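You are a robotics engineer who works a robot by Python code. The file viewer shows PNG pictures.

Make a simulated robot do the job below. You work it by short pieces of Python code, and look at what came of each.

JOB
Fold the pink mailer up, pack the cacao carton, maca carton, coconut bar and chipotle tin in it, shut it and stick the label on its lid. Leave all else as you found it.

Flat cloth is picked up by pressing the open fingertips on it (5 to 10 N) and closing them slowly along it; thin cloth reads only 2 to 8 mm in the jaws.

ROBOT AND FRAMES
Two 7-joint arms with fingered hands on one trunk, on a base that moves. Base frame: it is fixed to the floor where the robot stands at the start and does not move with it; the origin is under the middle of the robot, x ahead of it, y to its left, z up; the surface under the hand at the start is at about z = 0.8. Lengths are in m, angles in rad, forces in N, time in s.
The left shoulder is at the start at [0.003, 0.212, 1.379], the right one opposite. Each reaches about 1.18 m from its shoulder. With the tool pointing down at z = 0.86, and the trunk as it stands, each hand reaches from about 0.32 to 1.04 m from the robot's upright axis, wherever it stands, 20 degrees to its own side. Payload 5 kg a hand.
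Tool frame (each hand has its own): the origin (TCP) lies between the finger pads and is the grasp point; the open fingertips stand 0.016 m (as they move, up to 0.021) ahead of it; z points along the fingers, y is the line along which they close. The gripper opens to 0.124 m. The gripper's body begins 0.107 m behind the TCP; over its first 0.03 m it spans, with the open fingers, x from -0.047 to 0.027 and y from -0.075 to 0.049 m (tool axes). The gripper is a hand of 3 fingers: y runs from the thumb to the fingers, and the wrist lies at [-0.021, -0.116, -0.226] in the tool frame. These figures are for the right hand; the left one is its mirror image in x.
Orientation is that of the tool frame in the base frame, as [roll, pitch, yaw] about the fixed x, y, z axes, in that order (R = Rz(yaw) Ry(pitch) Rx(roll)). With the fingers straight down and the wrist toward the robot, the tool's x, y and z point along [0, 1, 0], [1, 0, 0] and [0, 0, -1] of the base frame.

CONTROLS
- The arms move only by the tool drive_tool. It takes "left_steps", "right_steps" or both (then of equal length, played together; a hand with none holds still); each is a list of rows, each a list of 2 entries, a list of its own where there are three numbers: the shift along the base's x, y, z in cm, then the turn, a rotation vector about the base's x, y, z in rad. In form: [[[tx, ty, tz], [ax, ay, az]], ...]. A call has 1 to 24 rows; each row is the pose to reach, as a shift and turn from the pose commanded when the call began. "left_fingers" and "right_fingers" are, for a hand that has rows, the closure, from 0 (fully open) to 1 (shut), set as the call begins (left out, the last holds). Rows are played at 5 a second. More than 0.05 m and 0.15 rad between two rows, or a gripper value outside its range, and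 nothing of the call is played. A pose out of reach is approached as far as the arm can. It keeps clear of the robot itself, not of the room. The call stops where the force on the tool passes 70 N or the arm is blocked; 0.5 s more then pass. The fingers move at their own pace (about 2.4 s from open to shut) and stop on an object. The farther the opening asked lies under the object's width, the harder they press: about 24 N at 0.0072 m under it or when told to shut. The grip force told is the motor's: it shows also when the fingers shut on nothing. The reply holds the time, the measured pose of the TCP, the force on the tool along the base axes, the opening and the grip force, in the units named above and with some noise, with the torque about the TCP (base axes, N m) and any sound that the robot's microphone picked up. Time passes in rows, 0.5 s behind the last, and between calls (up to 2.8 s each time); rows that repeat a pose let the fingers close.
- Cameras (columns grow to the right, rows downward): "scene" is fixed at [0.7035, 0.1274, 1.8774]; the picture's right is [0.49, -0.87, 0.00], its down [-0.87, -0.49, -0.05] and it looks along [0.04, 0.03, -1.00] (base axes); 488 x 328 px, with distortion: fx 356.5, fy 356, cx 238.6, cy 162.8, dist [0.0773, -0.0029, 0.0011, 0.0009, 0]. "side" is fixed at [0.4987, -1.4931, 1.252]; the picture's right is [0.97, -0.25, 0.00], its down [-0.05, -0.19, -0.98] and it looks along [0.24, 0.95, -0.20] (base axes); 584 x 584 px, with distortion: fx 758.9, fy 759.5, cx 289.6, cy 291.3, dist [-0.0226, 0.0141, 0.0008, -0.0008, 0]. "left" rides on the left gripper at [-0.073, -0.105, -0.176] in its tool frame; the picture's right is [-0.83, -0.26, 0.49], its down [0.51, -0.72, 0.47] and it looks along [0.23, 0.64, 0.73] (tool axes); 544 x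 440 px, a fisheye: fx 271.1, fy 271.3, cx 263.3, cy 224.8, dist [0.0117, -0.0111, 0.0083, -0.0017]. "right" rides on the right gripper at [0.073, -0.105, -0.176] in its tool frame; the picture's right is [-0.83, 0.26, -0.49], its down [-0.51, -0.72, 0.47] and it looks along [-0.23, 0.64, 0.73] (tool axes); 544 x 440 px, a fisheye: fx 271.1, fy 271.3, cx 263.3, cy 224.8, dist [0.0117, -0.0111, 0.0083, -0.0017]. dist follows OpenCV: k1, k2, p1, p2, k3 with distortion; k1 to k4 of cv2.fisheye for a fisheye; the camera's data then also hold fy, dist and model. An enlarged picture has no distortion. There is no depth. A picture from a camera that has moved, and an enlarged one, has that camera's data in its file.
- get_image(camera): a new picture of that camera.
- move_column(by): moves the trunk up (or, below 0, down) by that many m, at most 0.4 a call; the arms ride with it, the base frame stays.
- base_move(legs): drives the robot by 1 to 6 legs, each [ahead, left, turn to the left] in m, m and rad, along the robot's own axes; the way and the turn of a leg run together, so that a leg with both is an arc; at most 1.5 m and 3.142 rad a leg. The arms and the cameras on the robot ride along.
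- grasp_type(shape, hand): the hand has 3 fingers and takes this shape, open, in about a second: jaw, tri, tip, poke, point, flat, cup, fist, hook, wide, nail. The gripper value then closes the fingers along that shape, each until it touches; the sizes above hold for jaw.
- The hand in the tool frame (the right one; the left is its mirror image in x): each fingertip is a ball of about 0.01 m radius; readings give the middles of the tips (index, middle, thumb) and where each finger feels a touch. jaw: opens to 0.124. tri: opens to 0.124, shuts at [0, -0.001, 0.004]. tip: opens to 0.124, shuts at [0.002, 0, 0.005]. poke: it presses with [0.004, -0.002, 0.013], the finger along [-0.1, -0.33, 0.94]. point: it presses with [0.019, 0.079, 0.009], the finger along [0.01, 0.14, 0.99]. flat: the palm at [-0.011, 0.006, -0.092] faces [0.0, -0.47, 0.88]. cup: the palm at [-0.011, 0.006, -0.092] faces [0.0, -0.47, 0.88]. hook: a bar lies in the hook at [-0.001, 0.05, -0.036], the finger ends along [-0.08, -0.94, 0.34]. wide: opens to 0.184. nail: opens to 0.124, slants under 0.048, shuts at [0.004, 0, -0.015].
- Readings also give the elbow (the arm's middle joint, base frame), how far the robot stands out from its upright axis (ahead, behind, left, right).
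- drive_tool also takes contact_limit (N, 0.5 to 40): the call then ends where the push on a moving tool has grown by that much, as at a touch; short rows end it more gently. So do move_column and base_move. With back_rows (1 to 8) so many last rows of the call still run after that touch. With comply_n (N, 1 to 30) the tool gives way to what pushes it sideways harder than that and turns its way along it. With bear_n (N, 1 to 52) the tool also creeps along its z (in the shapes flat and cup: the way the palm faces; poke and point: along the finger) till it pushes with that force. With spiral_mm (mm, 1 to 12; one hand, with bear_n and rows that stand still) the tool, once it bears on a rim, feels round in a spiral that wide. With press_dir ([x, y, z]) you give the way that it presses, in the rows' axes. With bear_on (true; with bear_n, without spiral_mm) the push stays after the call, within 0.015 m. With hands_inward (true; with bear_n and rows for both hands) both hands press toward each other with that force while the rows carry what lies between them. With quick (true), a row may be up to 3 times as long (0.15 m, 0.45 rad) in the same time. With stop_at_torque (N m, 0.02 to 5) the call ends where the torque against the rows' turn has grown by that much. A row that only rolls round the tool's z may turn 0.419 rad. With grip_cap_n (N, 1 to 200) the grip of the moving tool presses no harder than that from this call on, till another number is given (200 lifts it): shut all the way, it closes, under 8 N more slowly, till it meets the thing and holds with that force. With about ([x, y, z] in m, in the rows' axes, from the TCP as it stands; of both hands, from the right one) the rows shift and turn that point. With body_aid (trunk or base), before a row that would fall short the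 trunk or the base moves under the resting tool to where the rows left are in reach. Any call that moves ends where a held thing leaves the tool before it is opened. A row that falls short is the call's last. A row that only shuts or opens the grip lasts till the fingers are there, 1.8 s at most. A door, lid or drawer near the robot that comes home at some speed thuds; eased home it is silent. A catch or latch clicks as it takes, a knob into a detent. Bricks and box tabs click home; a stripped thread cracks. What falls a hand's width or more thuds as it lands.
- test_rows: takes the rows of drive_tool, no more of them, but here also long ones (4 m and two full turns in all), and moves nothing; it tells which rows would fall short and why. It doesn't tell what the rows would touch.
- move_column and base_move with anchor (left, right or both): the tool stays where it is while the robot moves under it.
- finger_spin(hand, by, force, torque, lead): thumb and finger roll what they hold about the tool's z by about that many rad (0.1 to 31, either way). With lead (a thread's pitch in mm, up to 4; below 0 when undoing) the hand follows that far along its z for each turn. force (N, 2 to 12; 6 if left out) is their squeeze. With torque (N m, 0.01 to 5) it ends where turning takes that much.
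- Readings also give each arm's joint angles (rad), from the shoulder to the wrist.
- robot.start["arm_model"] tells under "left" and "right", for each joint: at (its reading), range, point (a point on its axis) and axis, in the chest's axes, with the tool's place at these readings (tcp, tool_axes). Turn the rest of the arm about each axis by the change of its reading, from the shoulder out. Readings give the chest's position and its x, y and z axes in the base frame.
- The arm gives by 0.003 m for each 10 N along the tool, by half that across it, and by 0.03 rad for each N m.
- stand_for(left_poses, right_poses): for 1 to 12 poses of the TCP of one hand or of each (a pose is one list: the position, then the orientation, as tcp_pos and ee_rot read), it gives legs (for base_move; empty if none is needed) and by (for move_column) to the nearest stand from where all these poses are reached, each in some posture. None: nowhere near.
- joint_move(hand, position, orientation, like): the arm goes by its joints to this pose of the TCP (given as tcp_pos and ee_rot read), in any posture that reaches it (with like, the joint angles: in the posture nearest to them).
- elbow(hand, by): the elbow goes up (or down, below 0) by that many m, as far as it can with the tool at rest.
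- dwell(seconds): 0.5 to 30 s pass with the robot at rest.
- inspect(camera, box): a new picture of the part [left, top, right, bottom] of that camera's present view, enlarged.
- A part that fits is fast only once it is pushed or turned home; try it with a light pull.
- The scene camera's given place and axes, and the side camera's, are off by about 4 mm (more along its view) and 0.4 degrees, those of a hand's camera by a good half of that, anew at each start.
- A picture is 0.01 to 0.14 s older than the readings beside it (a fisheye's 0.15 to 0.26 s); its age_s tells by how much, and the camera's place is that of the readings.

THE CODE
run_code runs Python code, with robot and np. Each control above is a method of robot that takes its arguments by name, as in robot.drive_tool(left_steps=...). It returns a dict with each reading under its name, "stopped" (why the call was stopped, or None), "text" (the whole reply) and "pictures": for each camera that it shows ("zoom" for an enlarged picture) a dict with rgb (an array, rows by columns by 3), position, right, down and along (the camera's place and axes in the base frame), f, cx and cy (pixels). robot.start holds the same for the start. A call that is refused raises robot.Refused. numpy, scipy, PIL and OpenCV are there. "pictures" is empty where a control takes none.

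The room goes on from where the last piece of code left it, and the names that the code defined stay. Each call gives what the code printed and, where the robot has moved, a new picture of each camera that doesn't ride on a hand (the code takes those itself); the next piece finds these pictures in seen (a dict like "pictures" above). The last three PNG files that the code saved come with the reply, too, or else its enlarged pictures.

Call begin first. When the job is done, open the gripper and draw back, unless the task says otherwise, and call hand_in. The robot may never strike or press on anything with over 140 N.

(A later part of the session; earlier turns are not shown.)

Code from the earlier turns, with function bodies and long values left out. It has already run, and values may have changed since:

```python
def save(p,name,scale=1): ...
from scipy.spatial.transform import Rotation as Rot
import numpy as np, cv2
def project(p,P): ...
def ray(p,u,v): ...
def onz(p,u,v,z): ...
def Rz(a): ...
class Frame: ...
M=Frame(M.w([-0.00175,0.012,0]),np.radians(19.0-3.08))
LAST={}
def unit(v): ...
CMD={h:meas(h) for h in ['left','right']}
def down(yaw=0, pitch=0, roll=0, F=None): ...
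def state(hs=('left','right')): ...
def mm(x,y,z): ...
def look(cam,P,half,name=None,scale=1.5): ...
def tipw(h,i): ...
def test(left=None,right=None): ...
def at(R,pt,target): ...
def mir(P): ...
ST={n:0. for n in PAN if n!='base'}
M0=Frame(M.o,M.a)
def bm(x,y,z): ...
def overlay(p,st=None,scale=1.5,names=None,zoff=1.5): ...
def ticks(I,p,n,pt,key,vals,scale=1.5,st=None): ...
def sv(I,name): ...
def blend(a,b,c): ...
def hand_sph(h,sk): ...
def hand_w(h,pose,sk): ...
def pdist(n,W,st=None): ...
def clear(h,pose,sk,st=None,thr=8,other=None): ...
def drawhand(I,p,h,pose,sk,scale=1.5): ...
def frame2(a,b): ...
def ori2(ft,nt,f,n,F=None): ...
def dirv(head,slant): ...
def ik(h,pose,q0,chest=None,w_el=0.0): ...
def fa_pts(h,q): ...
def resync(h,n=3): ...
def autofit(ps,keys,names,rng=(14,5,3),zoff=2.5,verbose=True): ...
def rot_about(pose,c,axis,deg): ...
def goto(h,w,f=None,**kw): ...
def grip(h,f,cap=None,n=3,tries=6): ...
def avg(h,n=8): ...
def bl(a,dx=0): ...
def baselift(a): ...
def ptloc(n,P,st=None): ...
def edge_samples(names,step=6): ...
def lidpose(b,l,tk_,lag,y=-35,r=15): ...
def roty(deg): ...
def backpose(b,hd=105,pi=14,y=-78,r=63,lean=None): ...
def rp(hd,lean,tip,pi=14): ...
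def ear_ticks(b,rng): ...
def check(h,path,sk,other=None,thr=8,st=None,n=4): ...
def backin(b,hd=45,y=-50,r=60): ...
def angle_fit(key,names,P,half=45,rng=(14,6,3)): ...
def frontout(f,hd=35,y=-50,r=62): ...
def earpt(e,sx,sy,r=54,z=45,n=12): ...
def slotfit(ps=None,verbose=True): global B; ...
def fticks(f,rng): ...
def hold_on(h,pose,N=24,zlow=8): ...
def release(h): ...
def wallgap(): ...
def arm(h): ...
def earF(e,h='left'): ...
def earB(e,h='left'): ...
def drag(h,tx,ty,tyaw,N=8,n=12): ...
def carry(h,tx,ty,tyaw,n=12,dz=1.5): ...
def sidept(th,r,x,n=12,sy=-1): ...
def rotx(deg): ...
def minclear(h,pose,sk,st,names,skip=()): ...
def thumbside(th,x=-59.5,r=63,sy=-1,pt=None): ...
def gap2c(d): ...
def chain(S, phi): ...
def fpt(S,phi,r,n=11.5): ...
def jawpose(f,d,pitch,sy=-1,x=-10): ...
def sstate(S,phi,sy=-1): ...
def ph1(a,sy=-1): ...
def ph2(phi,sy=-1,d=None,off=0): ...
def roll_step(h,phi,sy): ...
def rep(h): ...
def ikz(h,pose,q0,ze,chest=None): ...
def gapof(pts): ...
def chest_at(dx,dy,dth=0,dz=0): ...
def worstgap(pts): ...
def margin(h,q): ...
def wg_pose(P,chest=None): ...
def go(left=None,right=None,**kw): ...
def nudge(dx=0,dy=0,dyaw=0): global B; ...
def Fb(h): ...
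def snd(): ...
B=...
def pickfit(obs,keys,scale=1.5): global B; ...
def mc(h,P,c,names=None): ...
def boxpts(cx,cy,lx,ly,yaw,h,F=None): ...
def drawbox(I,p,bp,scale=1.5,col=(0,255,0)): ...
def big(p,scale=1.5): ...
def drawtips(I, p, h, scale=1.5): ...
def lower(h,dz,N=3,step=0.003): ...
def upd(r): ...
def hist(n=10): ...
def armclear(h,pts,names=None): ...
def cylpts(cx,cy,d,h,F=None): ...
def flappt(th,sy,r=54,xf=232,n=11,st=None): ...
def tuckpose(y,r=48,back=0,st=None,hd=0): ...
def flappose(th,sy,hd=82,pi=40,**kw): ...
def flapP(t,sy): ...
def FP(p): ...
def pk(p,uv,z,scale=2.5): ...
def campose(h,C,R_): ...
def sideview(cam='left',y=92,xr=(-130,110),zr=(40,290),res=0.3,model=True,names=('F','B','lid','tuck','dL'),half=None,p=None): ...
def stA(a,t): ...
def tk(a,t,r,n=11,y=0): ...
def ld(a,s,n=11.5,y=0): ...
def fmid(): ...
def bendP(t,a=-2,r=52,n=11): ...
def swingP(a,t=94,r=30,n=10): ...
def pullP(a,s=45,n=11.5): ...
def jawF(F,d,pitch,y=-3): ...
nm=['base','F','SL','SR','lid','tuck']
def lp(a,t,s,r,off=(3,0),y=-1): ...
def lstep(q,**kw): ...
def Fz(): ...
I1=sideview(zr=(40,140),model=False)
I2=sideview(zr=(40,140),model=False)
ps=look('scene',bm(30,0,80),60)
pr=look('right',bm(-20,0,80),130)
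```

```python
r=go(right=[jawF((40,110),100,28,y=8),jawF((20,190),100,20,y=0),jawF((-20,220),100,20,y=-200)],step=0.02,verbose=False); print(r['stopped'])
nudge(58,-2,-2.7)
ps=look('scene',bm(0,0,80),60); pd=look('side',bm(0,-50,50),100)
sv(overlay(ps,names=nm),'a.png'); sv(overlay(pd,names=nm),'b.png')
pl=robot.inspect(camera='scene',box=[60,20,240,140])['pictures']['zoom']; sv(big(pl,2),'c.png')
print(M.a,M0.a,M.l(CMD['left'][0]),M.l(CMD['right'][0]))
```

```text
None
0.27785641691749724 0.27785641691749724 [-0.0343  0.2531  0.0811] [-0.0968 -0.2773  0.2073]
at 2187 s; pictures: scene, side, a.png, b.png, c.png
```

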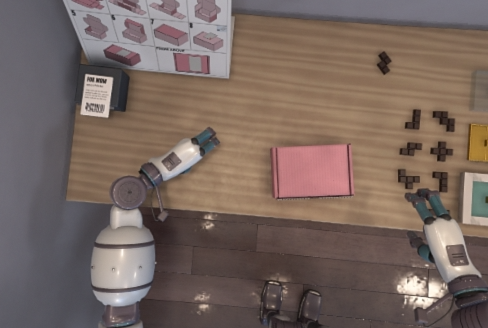

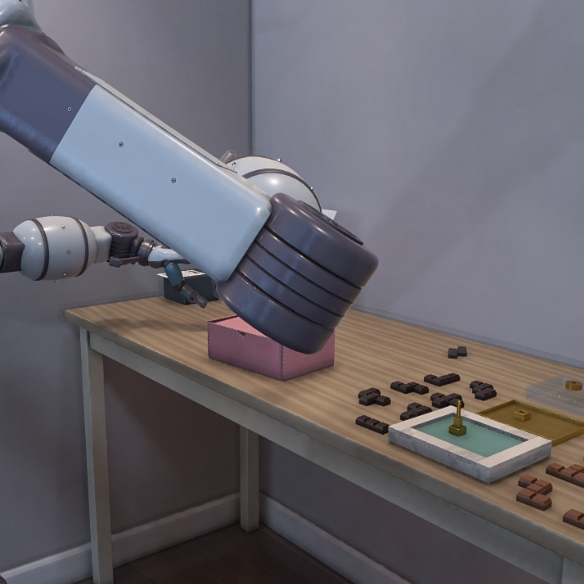

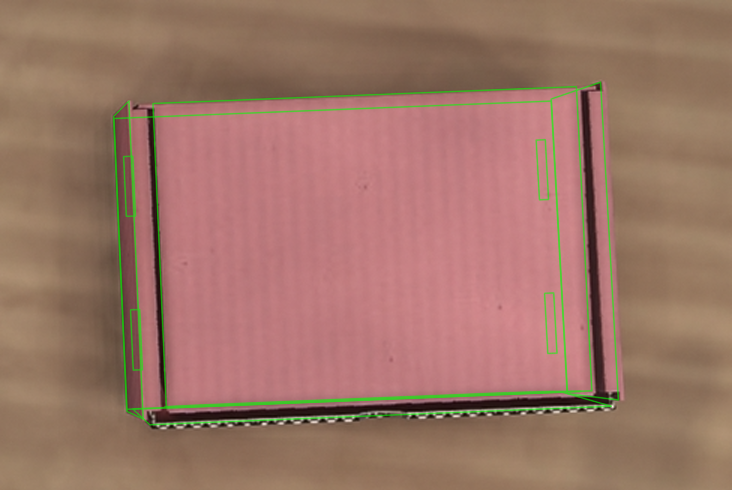

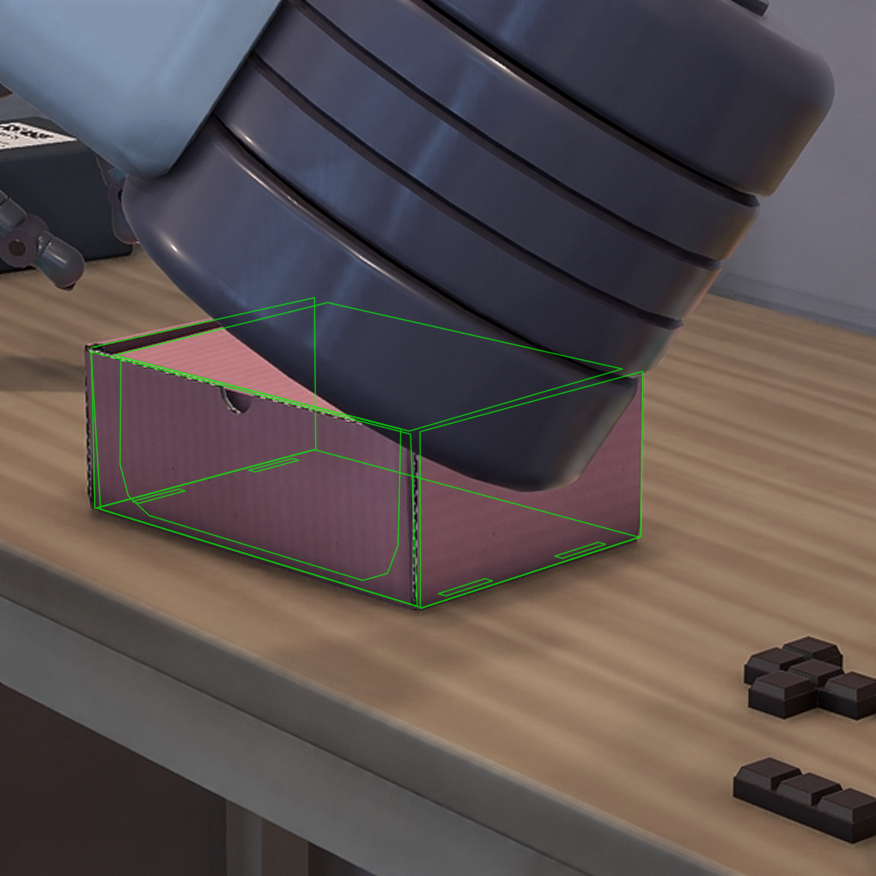

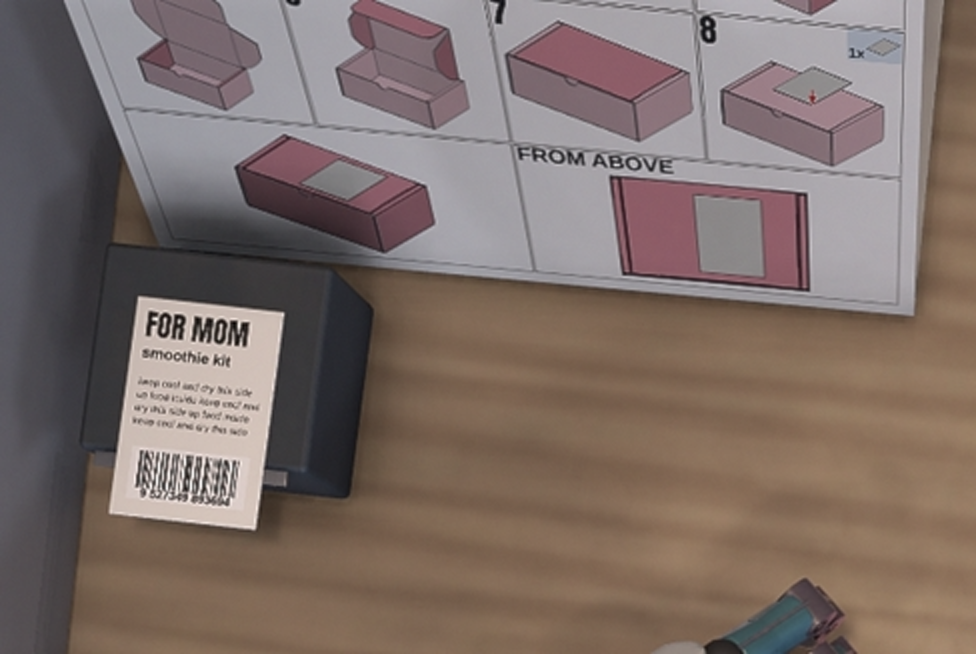

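```python
LB=np.array([[139,296],[285,311],[256,530],[109,513]],float)
LW=np.array([onz(pl,(u+.5)/2-.5,(v+.5)/2-.5,0.87) for u,v in LB]); print((M.l(LW)*1000).round(1))
q0=np.array(LAST['left_joint angles'])
def ev(P,ze=0.95,q=None):
    q,e,a,pts=ikz('left',P,q0 if q is None else q,ze); g,D=wg_pose(P)
    print('  gap %.0f D %.3f err %.1f %.3f'%(g,D,e,a),q.round(2),'elbow',(M.l(pts[3])*1000).round(),'wrist',(M.l(pts[5])*1000).round()); return q
print('obs'); ev((mm(-130,480,170),down(25,35)))
for hd in (10,25,40):
    for pt in (45,60,75):
        print(hd,pt,end=''); ev((mm(-15,580,70),down(hd,pt)))
print('palm up')
for hd in (10,25,40):
    for pt in (70,90):
        for sg in (1,-1):
            R_=down(hd,pt)@Rz(np.pi); qq=q0.copy(); qq[6]=sg*2.5; qq[4]=0; print(hd,pt,sg,end=''); ev((mm(-15,580,70),R_),q=qq)
```

```text
[[ 78.1 634.5  70. ]
 [ 88.2 558.7  70. ]
 [-26.5 544.4  70. ]
 [-35.7 620.6  70. ]]
obs
  gap 73 D 0.632 err 0.0 0.000 [ 0.02  0.41  0.7   1.79  0.58 -0.72 -0.18] elbow [-691.  169.  150.] wrist [-342.  405.  288.]
10 45  gap 23 D 0.854 err 0.1 0.002 [ 0.48  0.47  0.87  0.94  1.42 -0.78 -1.49] elbow [-509.  199.  202.] wrist [-256.  558.  148.]
10 60  gap 23 D 0.881 err 0.2 0.003 [ 0.48  0.49  0.87  0.76  1.92 -0.85 -1.96] elbow [-509.  205.  207.] wrist [-268.  556.   83.]
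10 75  gap 23 D 0.923 err 0.9 0.020 [ 0.59  0.58  0.81  0.37  2.33 -1.12 -2.37] elbow [-480.  243.  251.] wrist [-263.  554.   20.]
25 45  gap 86 D 0.818 err 0.0 0.001 [ 0.43  0.37  0.83  1.12  1.21 -0.48 -1.24] elbow [-521.  153.  172.] wrist [-243.  497.  148.]
25 60  gap 89 D 0.846 err 0.0 0.000 [ 0.42  0.36  0.84  0.98  2.04 -0.52 -2.04] elbow [-524.  152.  171.] wrist [-253.  492.   83.]
25 75  gap 88 D 0.890 err 0.1 0.002 [ 0.48  0.42  0.81  0.7   2.56 -0.84 -2.54] elbow [-503.  176.  192.] wrist [-249.  494.   17.]
40 45  gap 137 D 0.799 err 0.0 0.002 [ 0.28  0.47  0.48  1.2   2.81  0.2  -2.48] elbow [-577.  190.  173.] wrist [-213.  441.  147.]
40 60  gap 152 D 0.827 err 0.0 0.000 [ 0.38  0.31  0.72  1.08 -0.34  0.22  0.38] elbow [-532.  125.  156.] wrist [-223.  434.   83.]
40 75  gap 150 D 0.872 err 0.0 0.001 [ 0.45  0.34  0.74  0.83 -0.15  0.66  0.16] elbow [-507.  138.  171.] wrist [-219.  437.   17.]
palm up
10 70 1  gap 65 D 0.825 err 0.1 0.003 [ 0.57  0.47  0.74  1.09  0.36 -1.28  2.44] elbow [-471.  195.  219.] wrist [-181.  528.  255.]
10 70 -1  gap 65 D 0.825 err 1.7 0.107 [ 0.58  1.22 -0.8   1.15  1.22 -0.59 -2.95] elbow [-572.  398.  424.] wrist [-179.  502.  250.]
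10 90 1  gap 66 D 0.819 err 0.1 0.001 [ 0.46  0.41  0.82  1.11  0.69 -0.99  2.23] elbow [-509.  172.  187.] wrist [-233.  520.  185.]
10 90 -1  gap 66 D 0.819 err 1.0 0.067 [ 0.31  1.15 -0.54  1.15  1.1  -0.19 -2.95] elbow [-610.  387.  380.] wrist [-230.  503.  182.]
25 70 1  gap 109 D 0.809 err 0.1 0.002 [ 0.56  0.42  0.7   1.16  0.21 -1.22  2.76] elbow [-470.  172.  206.] wrist [-163.  487.  255.]
25 70 -1  gap 109 D 0.809 err 0.4 0.021 [ 0.35  0.88 -0.02  1.17  0.75 -0.96 -2.95] elbow [-574.  327.  293.] wrist [-161.  483.  254.]
25 90 1  gap 123 D 0.796 err 0.0 0.000 [ 0.44  0.34  0.76  1.22  0.42 -0.84  2.61] elbow [-511.  140.  170.] wrist [-210.  465.  186.]
25 90 -1  gap 123 D 0.796 err 0.2 0.011 [ 0.2   0.76  0.14  1.22  0.58 -0.58 -2.95] elbow [-614.  292.  243.] wrist [-209.  463.  185.]
40 70 1  gap 143 D 0.806 err 0.1 0.003 [ 0.66  0.29  0.81  1.18 -0.11 -1.19  2.95] elbow [-422.  120.  209.] wrist [-134.  453.  255.]
40 70 -1  gap 143 D 0.806 err 0.1 0.004 [ 0.47  0.55  0.38  1.18  0.24 -1.16 -2.95] elbow [-509.  221.  217.] wrist [-133.  452.  255.]
40 90 1  gap 141 D 0.790 err 0.0 0.000 [ 0.51  0.24  0.79  1.24  0.02 -0.78  2.95] elbow [-476.   95.  168.] wrist [-174.  419.  186.]
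40 90 -1  gap 141 D 0.790 err 0.0 0.001 [ 0.36  0.43  0.48  1.24  0.1  -0.76 -2.95] elbow [-543.  173.  174.] wrist [-174.  419.  186.]
at 2187 s; pictures: none, as the robot has not moved
```

```python
W=[(mm(-50,270,180),CMD['left'][1]),(mm(-90,380,180),down(0,40)),(mm(-100,470,150),down(25,45))]
test(left=W); print([np.round(wg_pose(w),3) for w in W])
r=go(left=W,step=0.025,hold=2)
p1=robot.get_image(camera='left')['pictures']['left']; save(p1,'a.png',1.5)
p2=look('left',mm(10,590,60),90); sv(big(p2),'b.png')
p3=look('side',mm(10,590,60),50); sv(big(p3),'c.png')
```

```text
every row is in reach
left fingertips at the last pose, as now bent (base frame): [[0.651, 0.451, 0.961], [0.635, 0.469, 0.962], [0.62, 0.436, 0.931]]
[array([97.386,  0.713]), array([76.31 ,  0.644]), array([82.24 ,  0.658])]
  > left_mean force: [-0.11, 0.38, 0.11]
  > right_mean force: [-0.09, 0.16, 0.28]
  > stops so far: 2
left M [-97.2 469.9 147.8] err [ 2.8 -0.1 -2.2] 0.007 F [-0.2  0.5  1.2] w 0.0263 g 0.0 q [-0.01  0.41  0.6   1.7   0.6  -0.39 -0.18]
at 2192 s; pictures: scene, side, a.png, b.png, c.png
```

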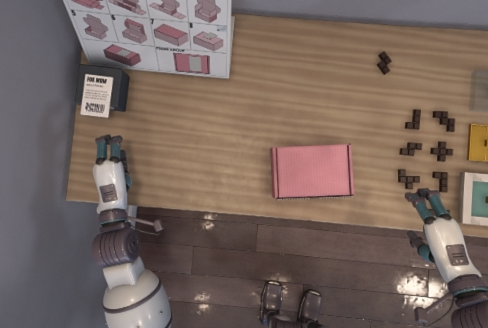

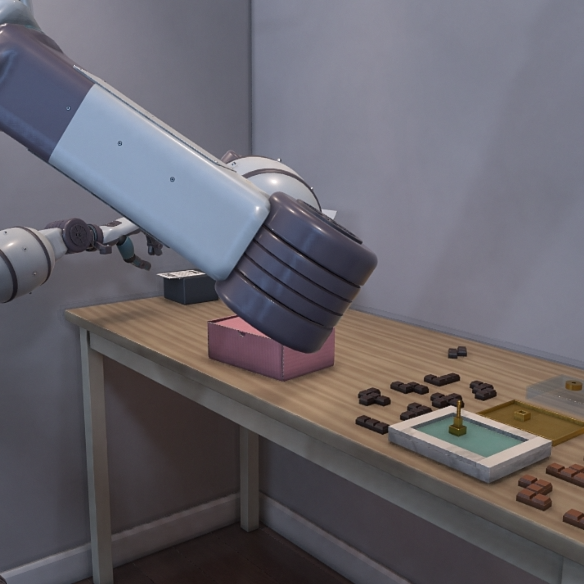

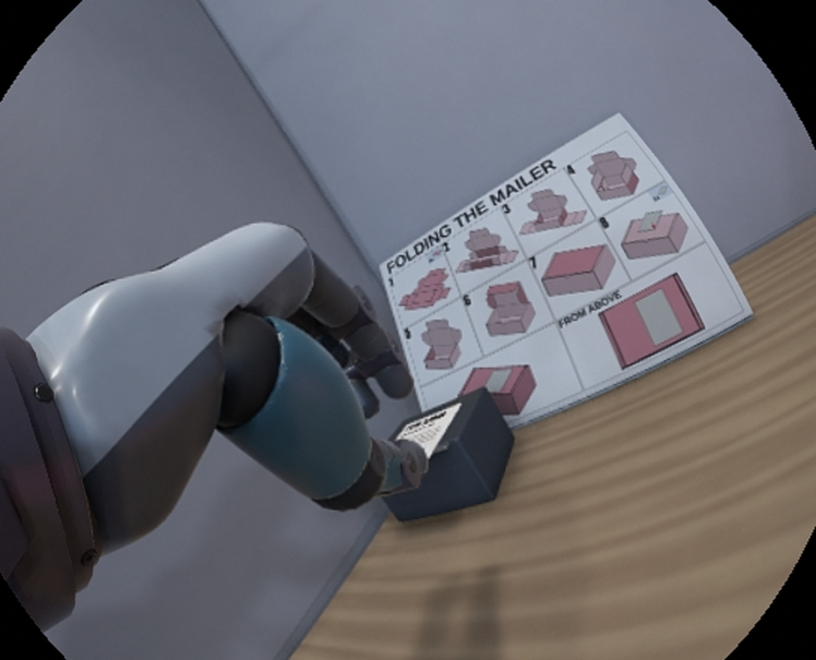

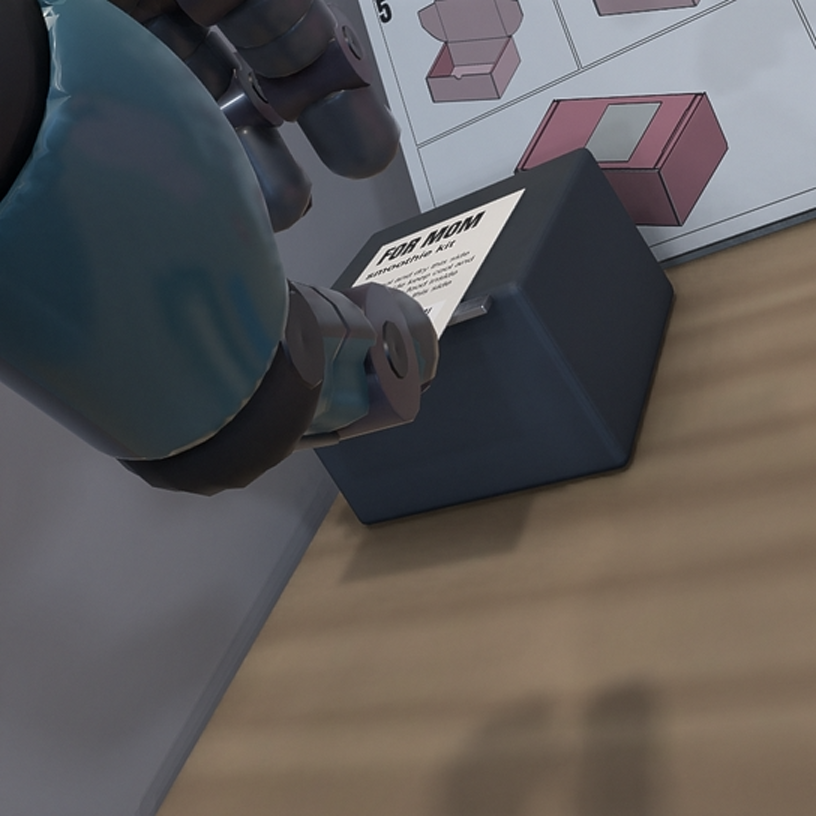

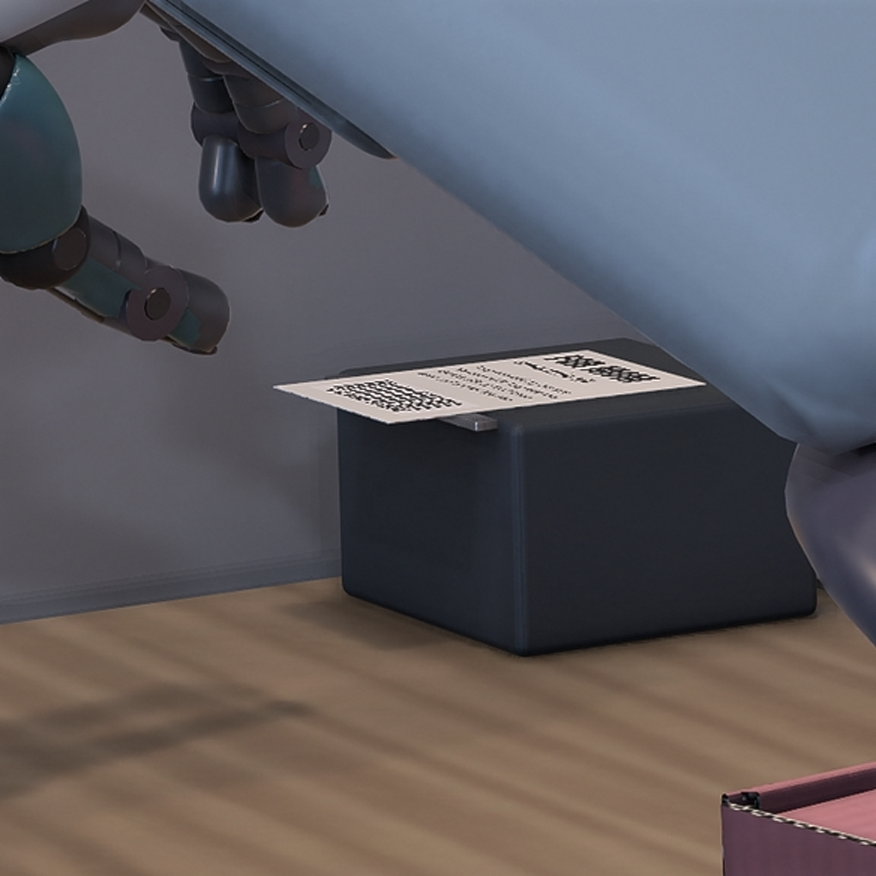

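```python
def tri3(obs):
    A=np.zeros((3,3)); b=np.zeros(3)
    for p,uv,s in obs:
        d=unit(ray(p,(uv[0]+.5)/s-.5,(uv[1]+.5)/s-.5)); Q=np.eye(3)-np.outer(d,d); A+=Q; b+=Q@p['position']
    X=np.linalg.solve(A,b); e=[np.linalg.norm(np.cross(unit(ray(p,(uv[0]+.5)/s-.5,(uv[1]+.5)/s-.5)),X-p['position']))*1000 for p,uv,s in obs]
    print((M.l(X)*1000).round(1),np.round(e,1)); return X
LW=np.array([tri3([(pl,(139,296),2),(p3,(586,349),1.5)]),tri3([(pl,(285,311),2),(p3,(705,382),1.5)]),tri3([(pl,(256,530),2),(p3,(390,423),1.5)]),tri3([(pl,(109,513),2),(p3,(273,386),1.5)])])
tri3([(pl,(285,311),2),(p2,(525,188),1.5)]); tri3([(p3,(705,382),1.5),(p2,(525,188),1.5)])
print('bar'); tri3([(pl,(286,486),2),(p3,(474,423),1.5),(p2,(486,304),1.5)]); tri3([(pl,(287,473),2),(p3,(497,421),1.5),(p2,(491,296),1.5)])
print('disp'); tri3([(pl,(350,497),2),(p3,(522,657),1.5),(p2,(627,470),1.5)]);  tri3([(p3,(343,592),1.5),(p2,(365,524),1.5)])
pc=robot.inspect(camera='left',box=[380,160,490,260])['pictures']['zoom']; sv(big(pc,1.8),'a.png')
```

```text
[ 76.7 630.6  78. ] [0.2 0.2]
[ 86.3 555.5  77.9] [0.3 0.3]
[-26.7 541.2  77.5] [0.6 0.6]
[-36.1 616.7  78.2] [0.3 0.3]
[ 86.6 555.3  77.9] [0.2 0.2]
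[ 85.4 554.2  78.2] [0.1 0.1]
bar
[ -1.5 531.7  77.1] [0.6 0.9 1.1]
[  5.7 533.3  76.4] [0.7 0.3 0.4]
disp
[  9.1 525.6   3. ] [0.4 0.4 0.5]
[ -6.2 636.8   5.5] [1.3 1.3]
at 2192 s; pictures: a.png
```

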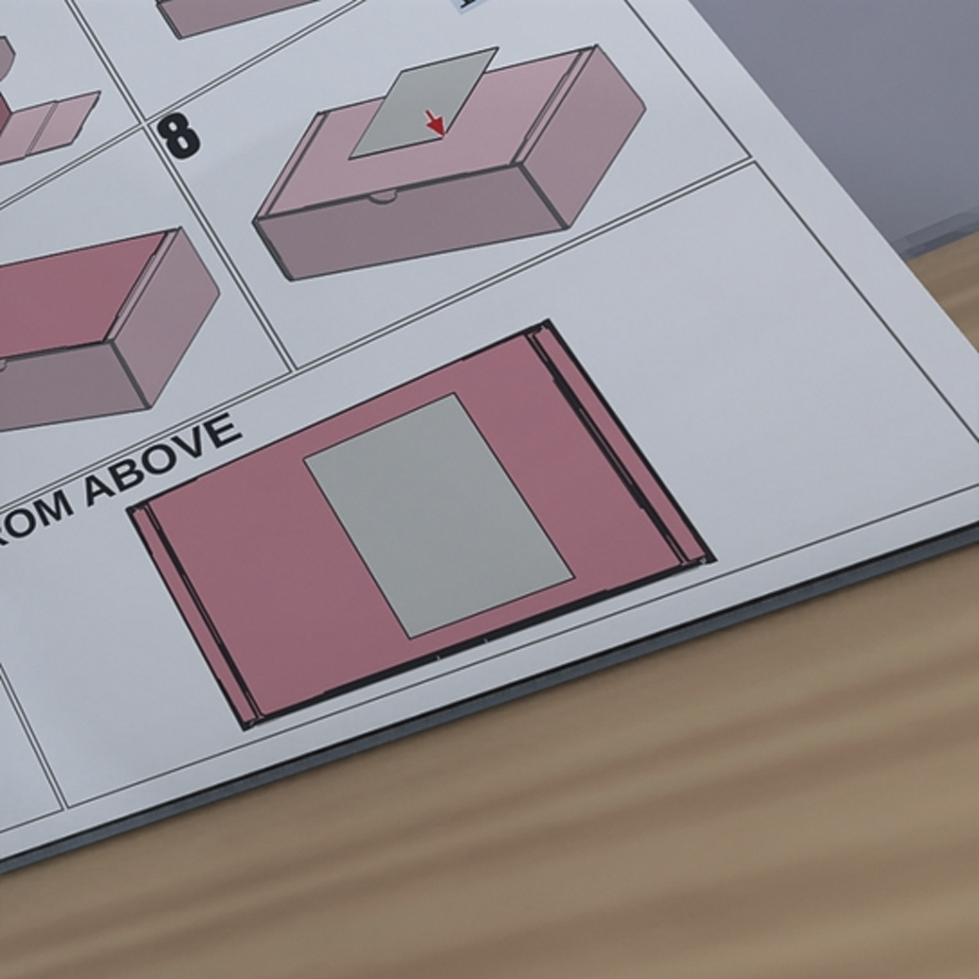

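```python
Hc=cv2.getPerspectiveTransform(np.float32([(127,510),(549,320),(718,561),(244,731)]),np.float32([(73,109.5),(73,-109.5),(-74,-109.5),(-74,109.5)]))
print(cv2.perspectiveTransform(np.float32([[(304,459),(455,393),(574,577),(411,639)]]),Hc).round(1))
o=(LW[2]+LW[3])/2; dv=(LW[0]+LW[1])/2-o; o[2]=0.8
LF=Frame(o,np.arctan2(dv[1],dv[0])); print(np.degrees(LF.a-M.a),(LF.l(LW)*1000).round(1))
def lm(x,y,z): return LF.w(np.array([x,y,z])/1000.)
RL=down(0,63,F=LF)@Rot.from_rotvec([0,np.radians(10),0]).as_matrix()
print('tool z in L',LF.lv(RL[:,2]).round(2),'y',LF.lv(RL[:,1]).round(2))
def pin(x,y,z,R_=None): return at(RL if R_ is None else R_,[0,0,0.0045],lm(x,y,z))
for x in (-45,17): ev(pin(x,0,78))
P=pin(17,0,78); print('cam',(LF.l(P[0]+RL@[-0.073,-0.105,-0.176])*1000).round())
```

```text
[[[ 57.5  17.4]
  [ 57.2 -58.2]
  [-57.2 -57.7]
  [-58.   17.3]]]
7.12838337901377 [[113.7  37.8  78. ]
 [113.8 -37.8  77.9]
 [ -0.  -38.   77.5]
 [  0.   38.   78.2]]
tool z in L [ 0.88  0.17 -0.45] y [0.45 0.   0.89]
  gap 47 D 0.833 err 0.0 0.000 [ 0.34  0.36  0.97  1.05  1.93 -0.8  -1.98] elbow [-559.  152.  160.] wrist [-329.  523.   79.]
  gap 50 D 0.866 err 0.1 0.002 [ 0.44  0.43  0.87  0.86  2.03 -0.76 -2.1 ] elbow [-518.  181.  189.] wrist [-268.  530.   80.]
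cam [-178. -103.   59.]
at 2192 s; pictures: none, as the robot has not moved
```

```python
W=[pin(-45,-20,140),pin(-45,0,110)]
test(left=W+[pin(-45,0,78),pin(17,0,78)])
r=goto('left',W,f=0.75,step=0.02); state(('left',)); print(wallgap())
r=goto('left',pin(-35,0,78),step=0.005,contact_limit=6); state(('left',)); print(wallgap())
def lab_ov(p,pts=None,scale=1.5):
    I=big(p,scale); Q=LW if pts is None else pts; Q=np.r_[Q,Q[:1]]; Q=np.concatenate([np.linspace(Q[i],Q[i+1],8) for i in range(4)]); uv=(project(p,Q)+.5)*scale-.5
    J=I.copy(); cv2.polylines(J,[(uv*16).astype(np.int32)],False,(0,255,0),1,cv2.LINE_AA,4); return drawtips(cv2.addWeighted(I,.4,J,.6,0),p,'left',scale)
p2=look('left',lm(0,0,78),80); sv(lab_ov(p2),'a.png')
p3=look('side',lm(0,0,70),50); sv(lab_ov(p3),'b.png')
p4=look('scene',lm(0,0,70),50); sv(lab_ov(p4),'c.png')
```

```text
every row is in reach
left fingertips at the last pose, as now bent (base frame): [[0.697, 0.572, 0.896], [0.684, 0.592, 0.898], [0.672, 0.57, 0.857]]
left M [-79.7 572.8 111.4] err [ 0.2  0.8 -0.6] 0.003 F [ 0.4  1.  -0.2] w 0.0314 g 0.0 q [-0.05  0.93  0.02  1.13  0.79  0.57  0.14]
46.84402738277633
left M [-69.3 574.1  77.8] err [ 0.6  0.7 -2.2] 0.008 F [-0.5  0.7  0.3] w 0.0314 g 0.0 q [ 0.05  0.89 -0.06  1.01  0.74  0.64  0.17]
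49.290215613579896
at 2199 s; pictures: scene, side, a.png, b.png, c.png
```

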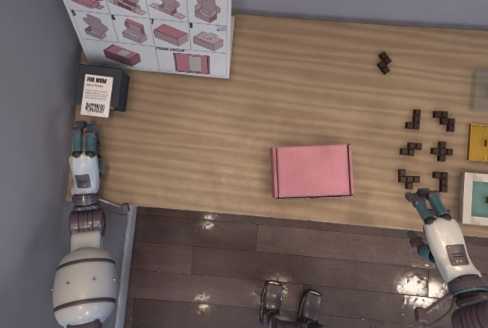

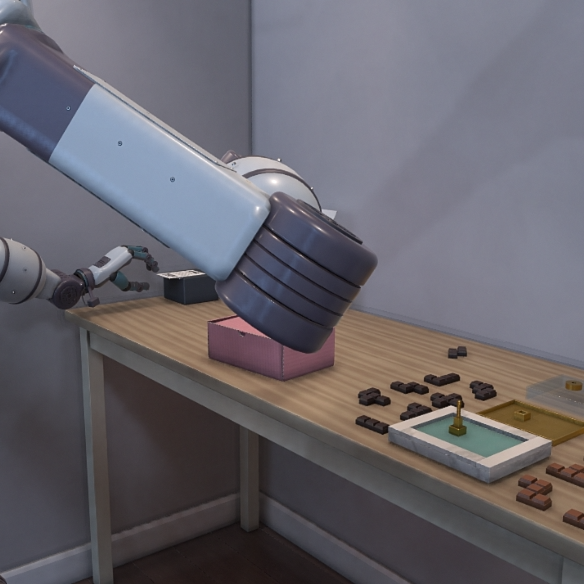

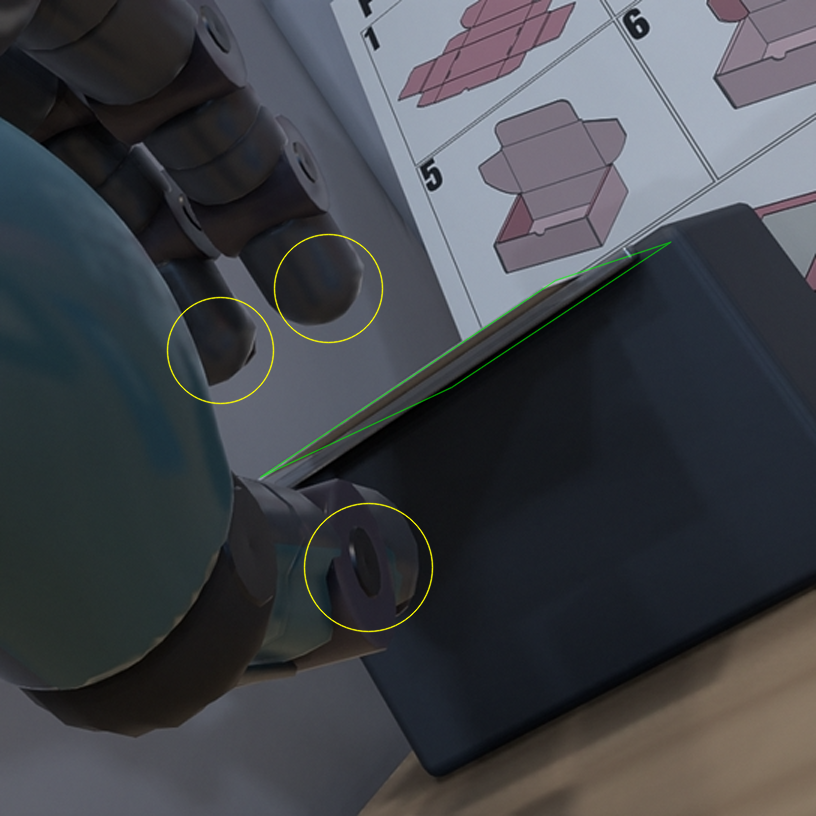

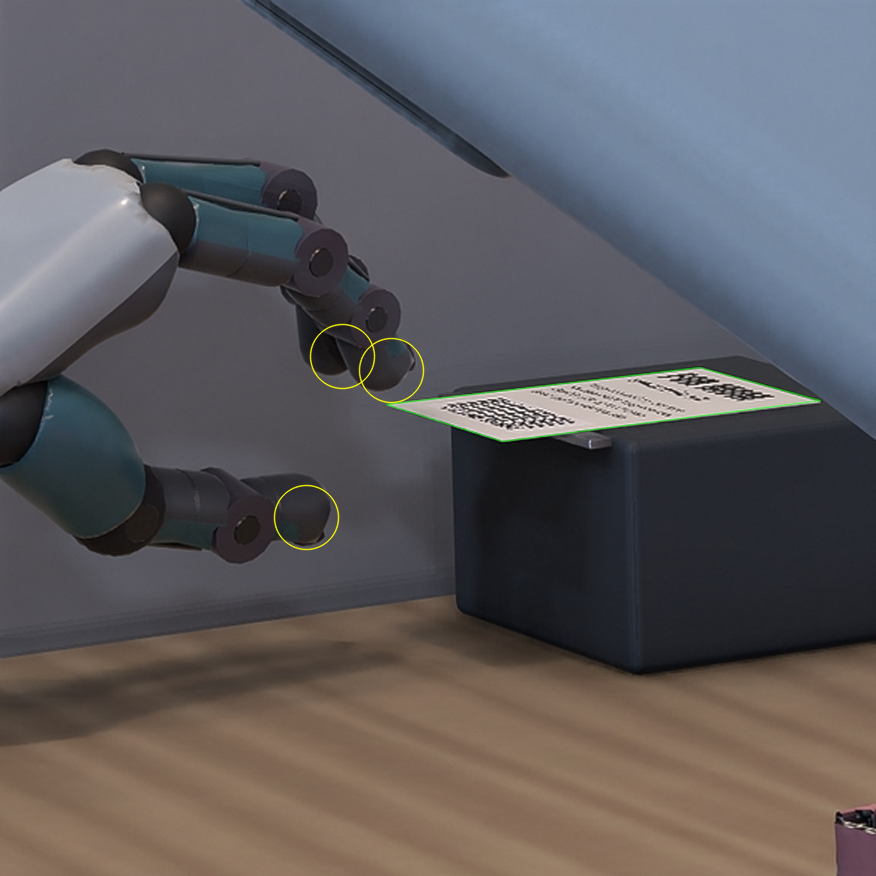

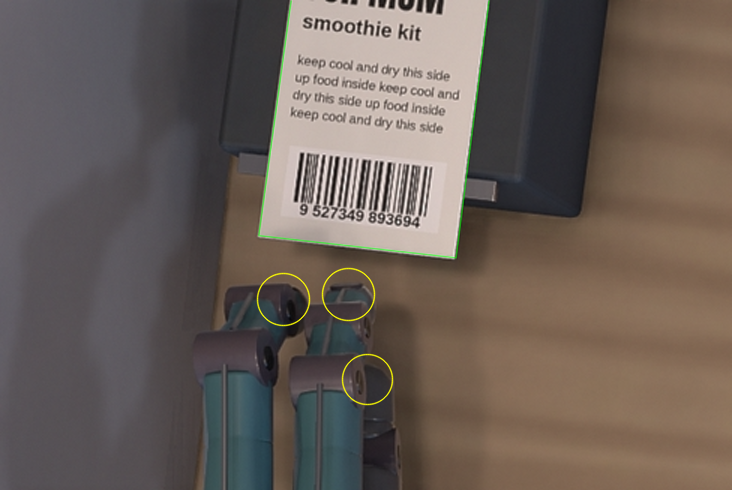

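```python
r=goto('left',pin(0,0,77),step=0.005); state(('left',)); print(wallgap())
r=goto('left',pin(15,0,76.5),step=0.003,contact_limit=3); state(('left',)); print(wallgap(),[(LF.l(tipw('left',i))*1000).round(1) for i in range(3)],LAST.get('left_touch'))
p2=look('left',lm(15,0,78),60); sv(lab_ov(p2),'a.png')
p3=look('side',lm(15,0,70),49); sv(lab_ov(p3),'b.png')
p4=look('scene',lm(15,0,70),41); sv(lab_ov(p4),'c.png')
```

```text
left M [-35.3 578.3  81.7] err [-0.1  0.6  2.7] 0.006 F [-0.3  0.6 -0.7] w 0.0314 g 0.0 q [ 0.17  0.89 -0.13  0.93  0.7   0.62  0.21]
51.337046275043
left M [-20.7 578.2  77.3] err [-0.4 -1.3 -1.2] 0.004 F [-0.1  0.8  0.3] w 0.0314 g 0.0 q [ 0.24  0.88 -0.18  0.86  0.67  0.64  0.24]
50.30593105171806 [array([27.6, -9.6, 96.9]), array([23.2, 13.8, 98.7]), array([ 0.2, -2.5, 52.9])] None
at 2206 s; pictures: scene, side, a.png, b.png, c.png
```

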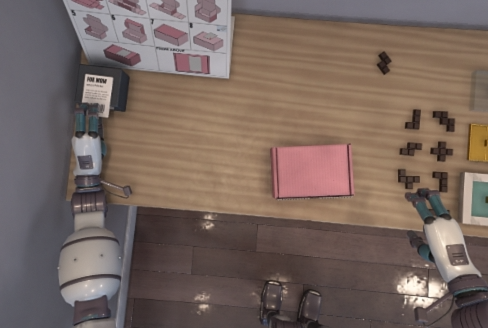

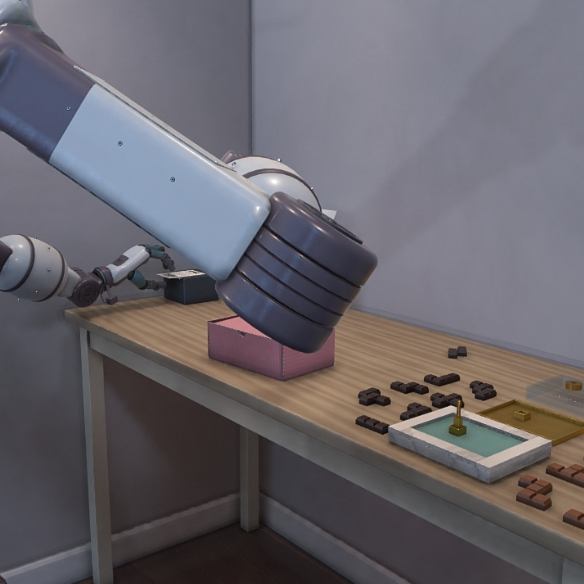

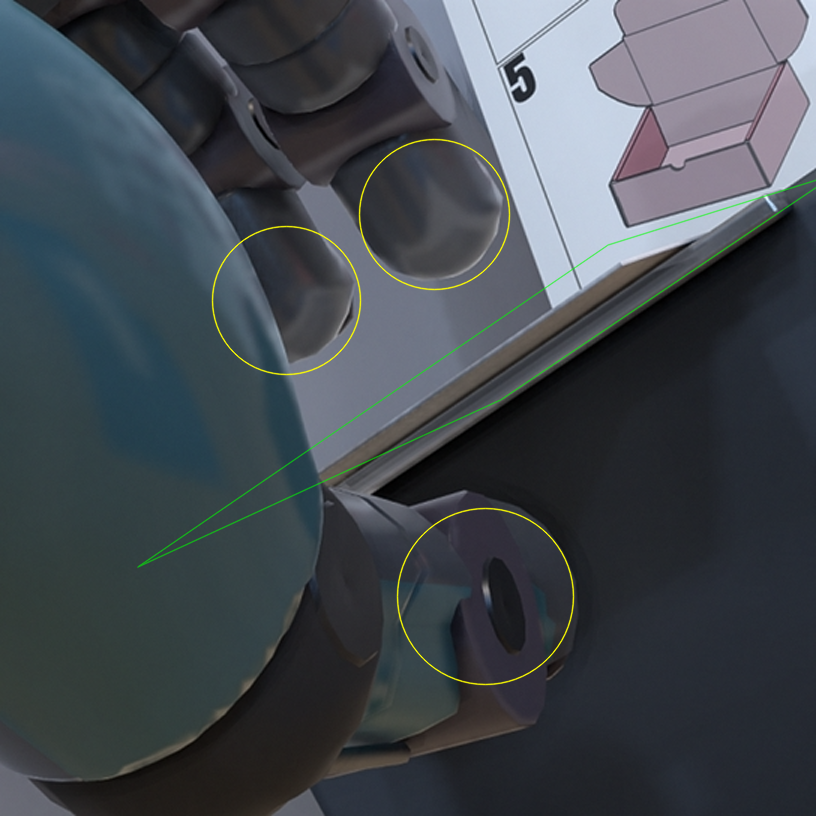

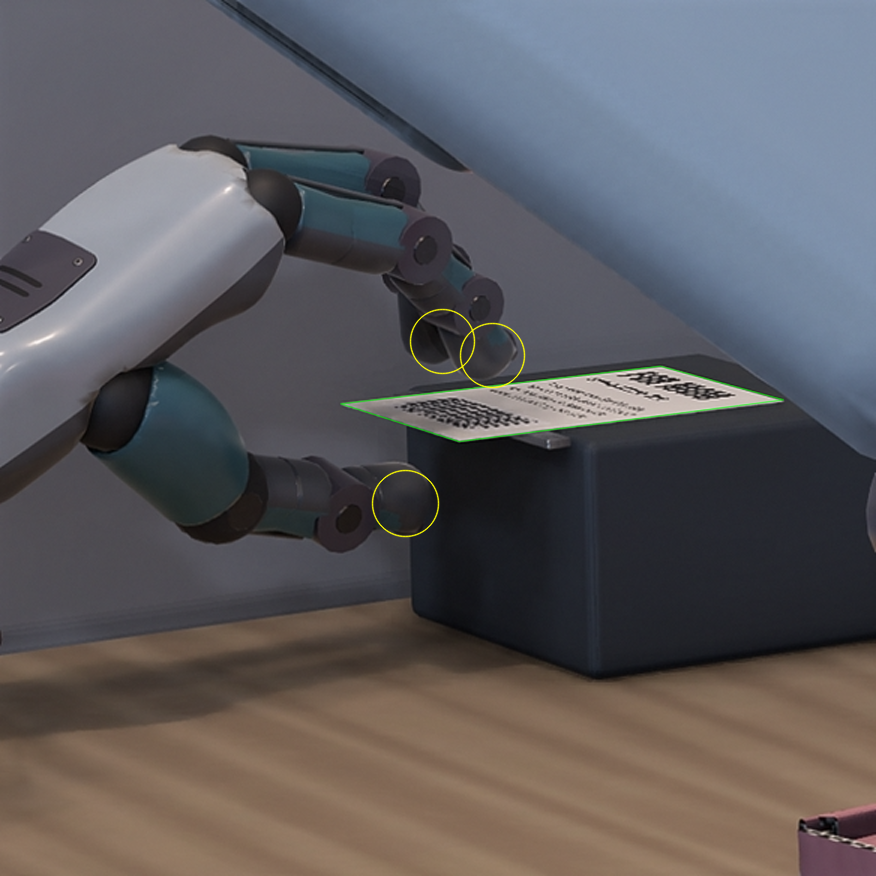

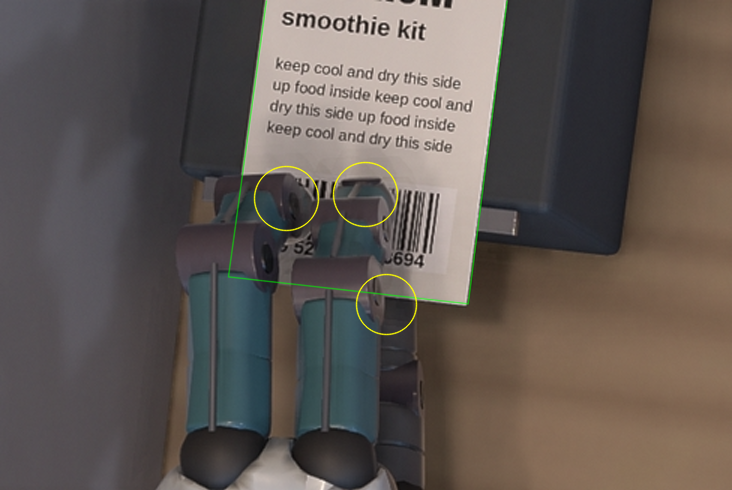

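```python
def ltips(): print('tips L',[(LF.l(tipw('left',i))*1000).round(1).tolist() for i in range(3)],'F',LF.lv(LAST.get('left_mean force',LAST['left_wrist_force'])).round(1),LAST['left_grip_width'],LAST['left_grasp_force'],LAST.get('left_touch'))
r=go(left=pin(18,0,76.5),lf=0.86,step=0.003,hold=3,verbose=False); ltips()
r=go(left=(None,None),lf=0.94,hold=3,verbose=False); ltips()
p2=look('left',lm(15,0,78),60); sv(lab_ov(p2),'a.png')
p3=look('side',lm(15,0,70),49); sv(lab_ov(p3),'b.png')
```

```text
tips L [[27.0, -9.1, 89.9], [23.4, 14.2, 93.9], [9.0, -2.4, 60.6]] F [0.4 0.  0.1] 0.0193 0.1 None
tips L [[24.4, -9.9, 84.4], [21.1, 13.6, 87.6], [9.7, -2.4, 66.0]] F [0.  0.2 0.1] 0.0081 2.4 [[-0.0082, 0.003, 0.0079], None, [0.0001, -0.0045, -0.0039]]
at 2209 s; pictures: scene, side, a.png, b.png
```

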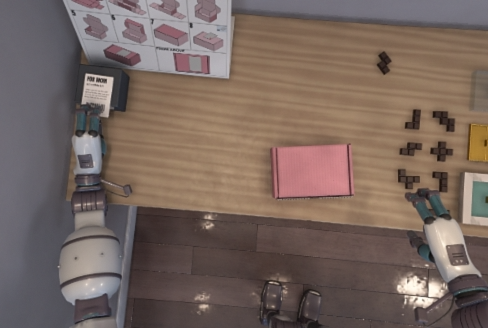

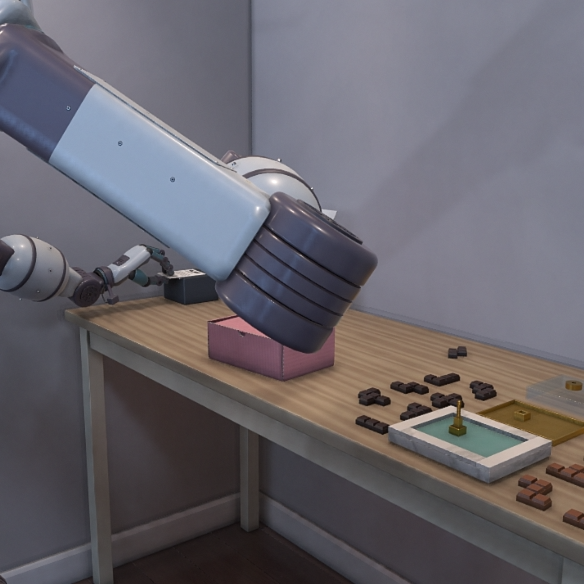

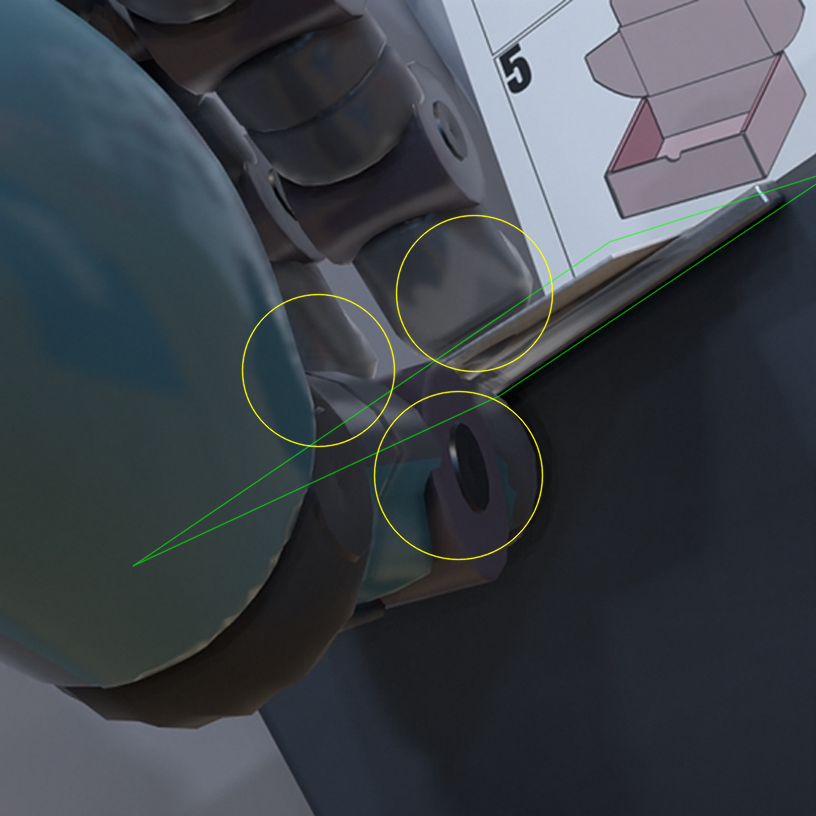

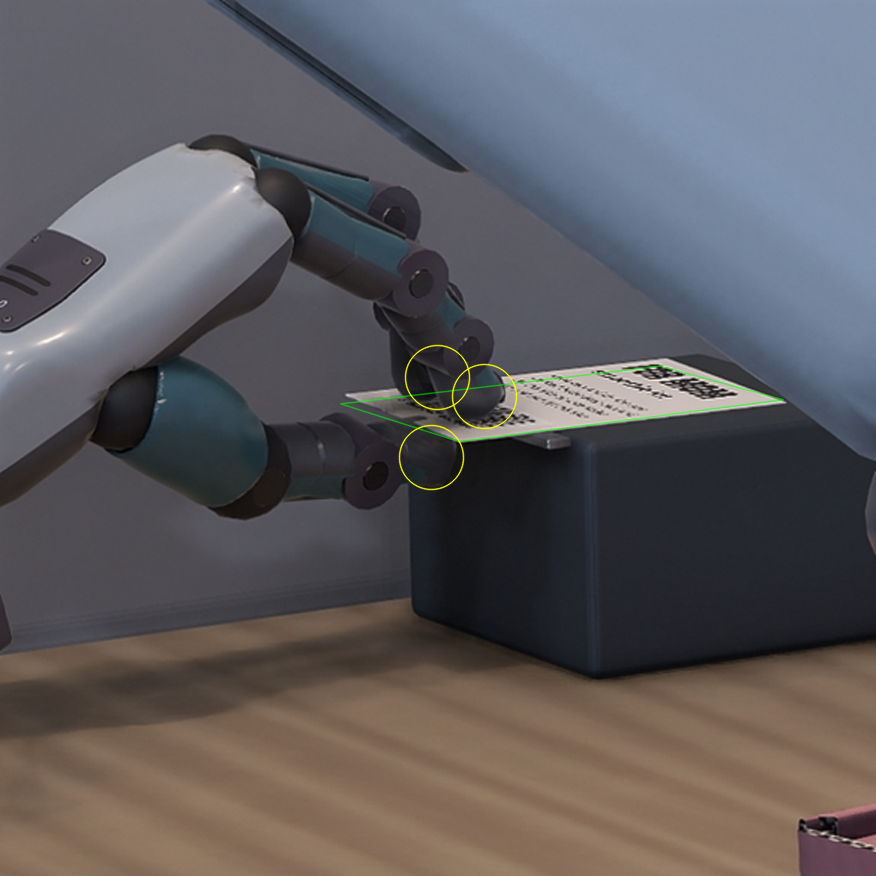

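```python
r=go(left=pin(18,0,78),lf=1.0,grip_cap_n=8,step=0.002,hold=4,verbose=False); ltips()
r=go(left=pin(19,0,92),step=0.003,hold=3,verbose=False); ltips()
p2=look('left',lm(30,0,85),80); sv(lab_ov(p2),'a.png')
p3=look('side',lm(25,0,80),49); sv(lab_ov(p3),'b.png')
p4=look('scene',lm(45,0,70),41); sv(lab_ov(p4),'c.png')
```

```text
tips L [[24.0, -8.0, 84.9], [18.8, 15.5, 88.7], [10.8, -0.1, 69.7]] F [-0.2 -0.3  0.4] 0.0063 8.5 [[-0.0083, 0.0039, 0.0075], None, [0.0005, -0.0026, -0.0039]]
tips L [[23.1, -8.8, 99.9], [21.5, 15.6, 102.5], [13.4, -0.4, 84.4]] F [0.1 0.  0.2] 0.0037 8.1 [[-0.009, 0.0023, 0.0075], [0.0161, 0.0021, 0.0069], [-0.0004, -0.0016, 0.0005]]
at 2212 s; pictures: scene, side, a.png, b.png, c.png
```

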